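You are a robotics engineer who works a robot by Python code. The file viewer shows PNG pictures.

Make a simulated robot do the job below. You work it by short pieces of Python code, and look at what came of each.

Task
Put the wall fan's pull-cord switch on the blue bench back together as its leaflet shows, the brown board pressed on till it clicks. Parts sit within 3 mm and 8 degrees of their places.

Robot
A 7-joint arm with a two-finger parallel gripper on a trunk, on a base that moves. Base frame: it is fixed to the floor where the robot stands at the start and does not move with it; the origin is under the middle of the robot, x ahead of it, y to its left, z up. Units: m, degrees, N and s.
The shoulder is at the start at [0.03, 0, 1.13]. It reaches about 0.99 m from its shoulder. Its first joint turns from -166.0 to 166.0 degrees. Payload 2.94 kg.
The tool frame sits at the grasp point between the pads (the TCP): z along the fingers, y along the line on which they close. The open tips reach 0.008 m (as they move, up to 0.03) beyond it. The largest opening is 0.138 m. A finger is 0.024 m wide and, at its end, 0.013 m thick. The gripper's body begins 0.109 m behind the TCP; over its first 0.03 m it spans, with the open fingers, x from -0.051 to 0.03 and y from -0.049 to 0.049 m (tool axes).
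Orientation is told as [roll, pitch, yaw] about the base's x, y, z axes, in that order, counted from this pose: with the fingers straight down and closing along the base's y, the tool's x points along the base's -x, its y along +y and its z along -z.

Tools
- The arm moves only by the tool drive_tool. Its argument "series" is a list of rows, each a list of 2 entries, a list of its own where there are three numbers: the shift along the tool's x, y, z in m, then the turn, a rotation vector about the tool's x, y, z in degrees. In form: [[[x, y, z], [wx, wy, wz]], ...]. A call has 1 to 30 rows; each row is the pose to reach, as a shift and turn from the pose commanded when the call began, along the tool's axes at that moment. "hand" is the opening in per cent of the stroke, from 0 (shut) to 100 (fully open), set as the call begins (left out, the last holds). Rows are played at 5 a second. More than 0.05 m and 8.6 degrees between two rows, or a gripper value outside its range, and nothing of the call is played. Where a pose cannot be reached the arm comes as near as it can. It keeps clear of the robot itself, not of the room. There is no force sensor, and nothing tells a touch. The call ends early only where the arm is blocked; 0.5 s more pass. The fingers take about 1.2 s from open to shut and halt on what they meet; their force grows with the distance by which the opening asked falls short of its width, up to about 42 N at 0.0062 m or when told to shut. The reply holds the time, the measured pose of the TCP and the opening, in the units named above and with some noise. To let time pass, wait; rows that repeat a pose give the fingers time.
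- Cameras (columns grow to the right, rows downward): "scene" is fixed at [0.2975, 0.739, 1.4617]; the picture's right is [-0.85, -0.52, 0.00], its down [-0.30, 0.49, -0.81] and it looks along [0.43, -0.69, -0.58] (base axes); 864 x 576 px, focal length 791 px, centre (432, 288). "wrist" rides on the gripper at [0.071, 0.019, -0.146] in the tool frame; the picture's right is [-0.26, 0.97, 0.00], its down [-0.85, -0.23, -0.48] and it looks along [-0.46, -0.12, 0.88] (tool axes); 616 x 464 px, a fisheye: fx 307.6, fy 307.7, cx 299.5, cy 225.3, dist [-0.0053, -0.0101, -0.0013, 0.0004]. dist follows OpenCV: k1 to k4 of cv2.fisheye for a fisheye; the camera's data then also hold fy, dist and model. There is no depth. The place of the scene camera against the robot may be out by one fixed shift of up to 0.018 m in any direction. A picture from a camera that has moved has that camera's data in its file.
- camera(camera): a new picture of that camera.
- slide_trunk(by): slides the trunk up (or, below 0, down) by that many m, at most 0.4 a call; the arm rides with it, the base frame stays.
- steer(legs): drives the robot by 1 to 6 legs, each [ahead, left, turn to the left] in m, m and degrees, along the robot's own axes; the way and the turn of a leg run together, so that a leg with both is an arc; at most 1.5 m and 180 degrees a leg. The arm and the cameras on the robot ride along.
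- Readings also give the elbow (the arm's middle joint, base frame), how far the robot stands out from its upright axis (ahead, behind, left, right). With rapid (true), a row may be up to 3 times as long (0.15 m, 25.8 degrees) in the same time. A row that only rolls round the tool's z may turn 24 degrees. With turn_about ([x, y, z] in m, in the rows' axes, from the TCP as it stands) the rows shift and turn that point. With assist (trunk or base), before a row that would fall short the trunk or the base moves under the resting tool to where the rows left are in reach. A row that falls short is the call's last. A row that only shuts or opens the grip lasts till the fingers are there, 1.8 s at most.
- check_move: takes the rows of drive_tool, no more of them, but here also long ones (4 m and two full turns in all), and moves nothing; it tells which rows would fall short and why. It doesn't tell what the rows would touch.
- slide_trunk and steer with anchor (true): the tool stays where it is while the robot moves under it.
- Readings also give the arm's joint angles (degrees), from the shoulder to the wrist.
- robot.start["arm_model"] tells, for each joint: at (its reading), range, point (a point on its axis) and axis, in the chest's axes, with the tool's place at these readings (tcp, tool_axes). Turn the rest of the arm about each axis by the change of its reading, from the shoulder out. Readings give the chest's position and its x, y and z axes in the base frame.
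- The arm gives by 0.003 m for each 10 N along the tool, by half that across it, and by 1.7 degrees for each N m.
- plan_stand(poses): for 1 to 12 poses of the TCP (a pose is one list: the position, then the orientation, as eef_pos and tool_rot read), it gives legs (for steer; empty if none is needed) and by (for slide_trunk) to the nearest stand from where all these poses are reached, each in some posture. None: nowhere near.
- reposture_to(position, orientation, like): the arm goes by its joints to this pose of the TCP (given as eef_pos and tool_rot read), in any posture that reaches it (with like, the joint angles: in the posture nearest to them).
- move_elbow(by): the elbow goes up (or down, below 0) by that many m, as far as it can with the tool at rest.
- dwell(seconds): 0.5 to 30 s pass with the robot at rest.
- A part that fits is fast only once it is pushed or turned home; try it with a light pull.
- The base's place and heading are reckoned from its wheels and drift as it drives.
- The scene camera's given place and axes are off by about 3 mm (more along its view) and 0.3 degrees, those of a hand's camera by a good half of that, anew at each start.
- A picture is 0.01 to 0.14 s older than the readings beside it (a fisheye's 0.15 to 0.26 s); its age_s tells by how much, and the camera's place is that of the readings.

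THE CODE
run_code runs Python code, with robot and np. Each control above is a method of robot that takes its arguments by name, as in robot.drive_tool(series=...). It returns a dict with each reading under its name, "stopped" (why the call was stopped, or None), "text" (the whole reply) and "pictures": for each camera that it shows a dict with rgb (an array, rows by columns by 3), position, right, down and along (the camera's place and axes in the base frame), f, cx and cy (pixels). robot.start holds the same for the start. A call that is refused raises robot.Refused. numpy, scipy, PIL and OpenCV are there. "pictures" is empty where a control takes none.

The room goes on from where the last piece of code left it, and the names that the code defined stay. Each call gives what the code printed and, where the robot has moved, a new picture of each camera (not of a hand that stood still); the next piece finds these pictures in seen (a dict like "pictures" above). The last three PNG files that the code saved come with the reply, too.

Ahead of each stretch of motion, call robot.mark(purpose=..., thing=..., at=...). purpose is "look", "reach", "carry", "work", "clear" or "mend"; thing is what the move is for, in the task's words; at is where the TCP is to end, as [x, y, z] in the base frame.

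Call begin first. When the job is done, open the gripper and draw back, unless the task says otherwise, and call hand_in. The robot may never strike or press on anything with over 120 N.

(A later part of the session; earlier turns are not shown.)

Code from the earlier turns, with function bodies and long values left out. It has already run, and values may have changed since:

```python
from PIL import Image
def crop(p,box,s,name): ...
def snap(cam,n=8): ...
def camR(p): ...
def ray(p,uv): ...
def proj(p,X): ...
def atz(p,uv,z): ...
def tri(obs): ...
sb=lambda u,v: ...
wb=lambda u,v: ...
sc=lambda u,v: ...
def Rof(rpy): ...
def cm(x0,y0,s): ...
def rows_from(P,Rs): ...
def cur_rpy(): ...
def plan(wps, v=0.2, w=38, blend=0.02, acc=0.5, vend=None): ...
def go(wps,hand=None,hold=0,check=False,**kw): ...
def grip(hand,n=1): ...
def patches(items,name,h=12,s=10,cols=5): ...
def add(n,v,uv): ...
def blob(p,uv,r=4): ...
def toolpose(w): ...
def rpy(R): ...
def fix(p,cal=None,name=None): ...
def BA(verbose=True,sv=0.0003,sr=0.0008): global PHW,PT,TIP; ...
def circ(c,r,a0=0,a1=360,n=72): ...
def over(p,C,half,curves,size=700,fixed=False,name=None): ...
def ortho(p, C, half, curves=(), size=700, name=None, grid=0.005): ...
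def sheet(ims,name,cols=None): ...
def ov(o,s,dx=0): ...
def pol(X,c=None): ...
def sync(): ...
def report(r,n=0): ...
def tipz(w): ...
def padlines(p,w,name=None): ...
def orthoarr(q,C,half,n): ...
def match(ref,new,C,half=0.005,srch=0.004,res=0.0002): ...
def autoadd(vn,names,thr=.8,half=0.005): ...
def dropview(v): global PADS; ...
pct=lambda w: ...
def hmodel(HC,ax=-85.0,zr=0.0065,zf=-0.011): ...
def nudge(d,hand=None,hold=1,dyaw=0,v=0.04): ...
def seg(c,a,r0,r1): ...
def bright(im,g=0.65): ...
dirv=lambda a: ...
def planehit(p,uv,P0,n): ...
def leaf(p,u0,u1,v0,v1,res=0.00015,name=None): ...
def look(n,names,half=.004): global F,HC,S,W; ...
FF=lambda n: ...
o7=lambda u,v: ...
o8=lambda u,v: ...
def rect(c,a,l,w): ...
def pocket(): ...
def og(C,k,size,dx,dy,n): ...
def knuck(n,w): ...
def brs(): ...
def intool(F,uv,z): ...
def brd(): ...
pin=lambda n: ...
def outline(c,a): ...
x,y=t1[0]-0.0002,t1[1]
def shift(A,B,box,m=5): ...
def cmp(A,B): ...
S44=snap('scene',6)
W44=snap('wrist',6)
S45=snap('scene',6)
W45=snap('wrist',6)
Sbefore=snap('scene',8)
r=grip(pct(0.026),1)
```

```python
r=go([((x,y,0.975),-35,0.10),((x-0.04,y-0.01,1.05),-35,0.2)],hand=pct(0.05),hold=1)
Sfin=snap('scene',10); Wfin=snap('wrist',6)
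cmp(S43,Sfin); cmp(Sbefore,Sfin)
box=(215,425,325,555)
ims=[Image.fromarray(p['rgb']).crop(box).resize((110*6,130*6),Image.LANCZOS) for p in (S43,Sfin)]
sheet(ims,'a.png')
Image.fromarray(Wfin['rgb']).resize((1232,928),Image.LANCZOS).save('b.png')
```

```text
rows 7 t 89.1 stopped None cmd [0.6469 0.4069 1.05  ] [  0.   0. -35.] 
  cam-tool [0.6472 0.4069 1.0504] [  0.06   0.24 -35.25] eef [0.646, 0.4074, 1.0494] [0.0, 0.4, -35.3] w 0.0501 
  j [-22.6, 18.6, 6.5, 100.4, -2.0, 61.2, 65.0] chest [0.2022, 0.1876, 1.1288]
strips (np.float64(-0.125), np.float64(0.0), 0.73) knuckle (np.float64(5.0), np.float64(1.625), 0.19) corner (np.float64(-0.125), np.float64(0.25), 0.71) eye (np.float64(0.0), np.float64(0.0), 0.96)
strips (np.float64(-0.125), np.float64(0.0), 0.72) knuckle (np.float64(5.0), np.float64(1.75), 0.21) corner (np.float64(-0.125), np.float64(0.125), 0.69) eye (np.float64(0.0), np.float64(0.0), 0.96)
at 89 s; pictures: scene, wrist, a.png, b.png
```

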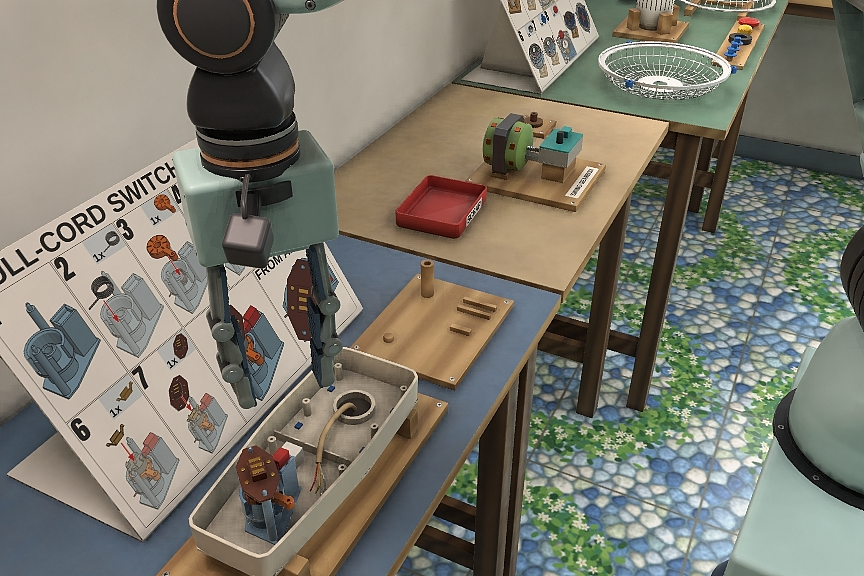

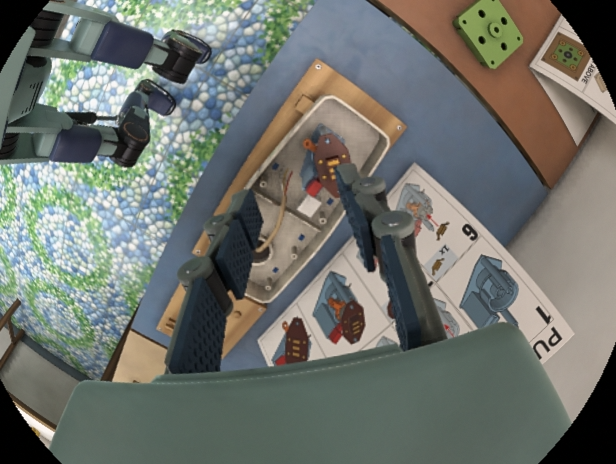

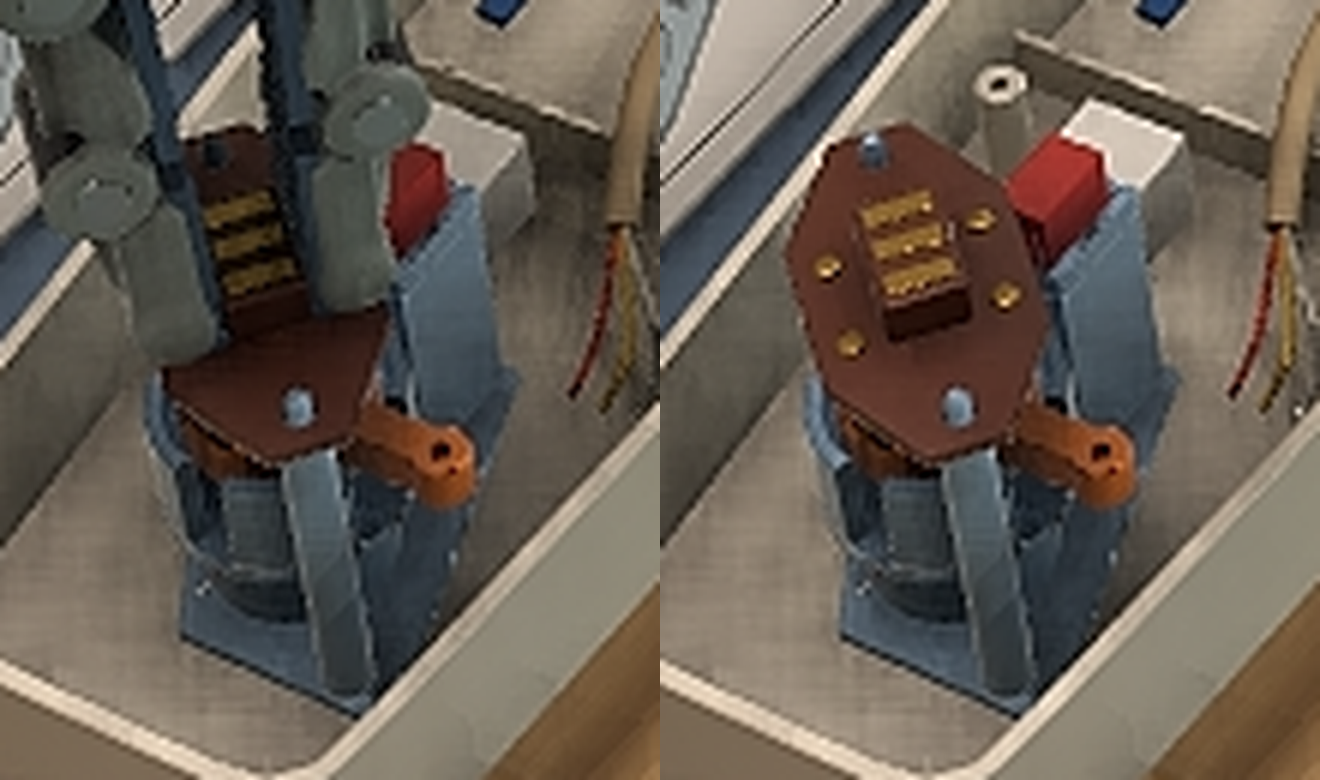

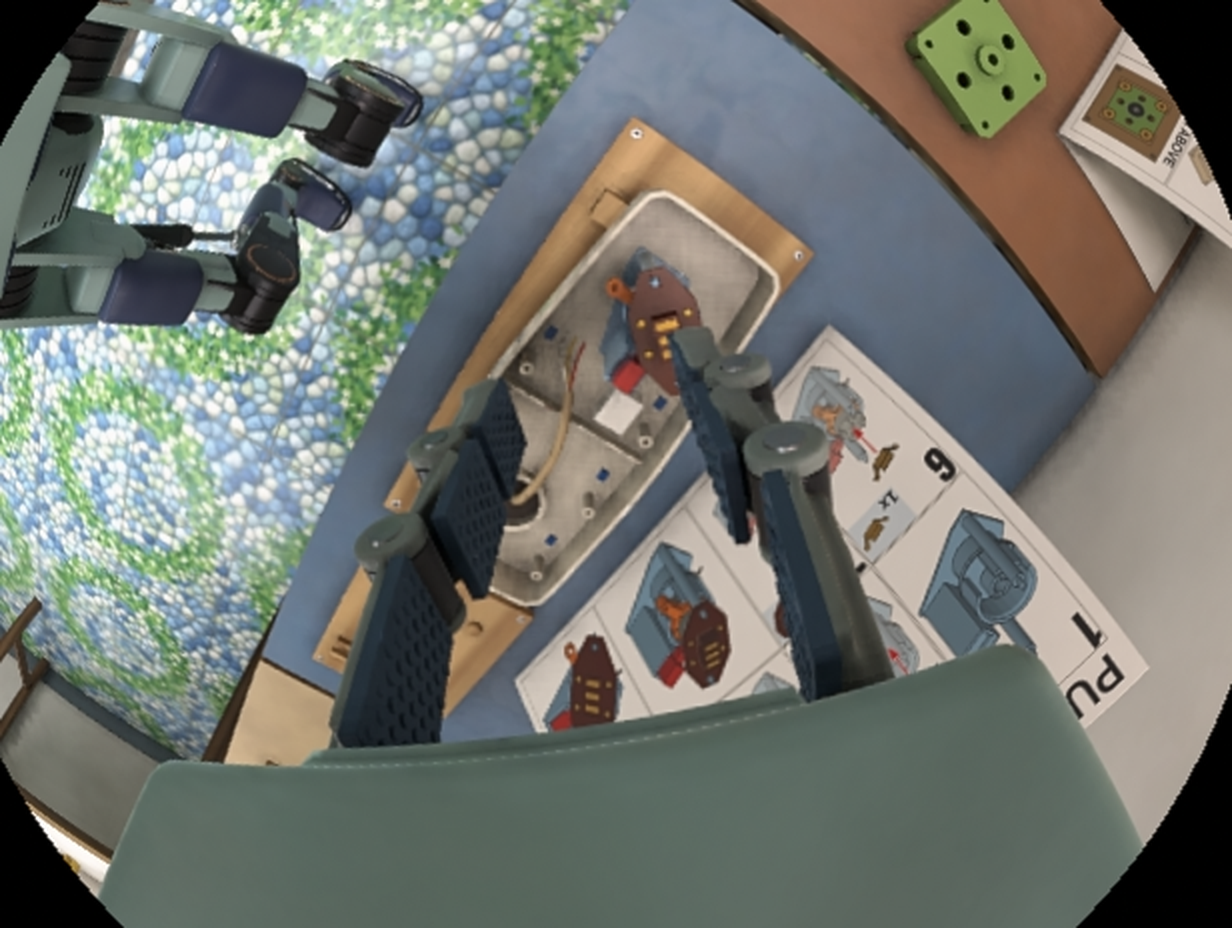

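Request:
hand_in()

```text
Handed in.
```

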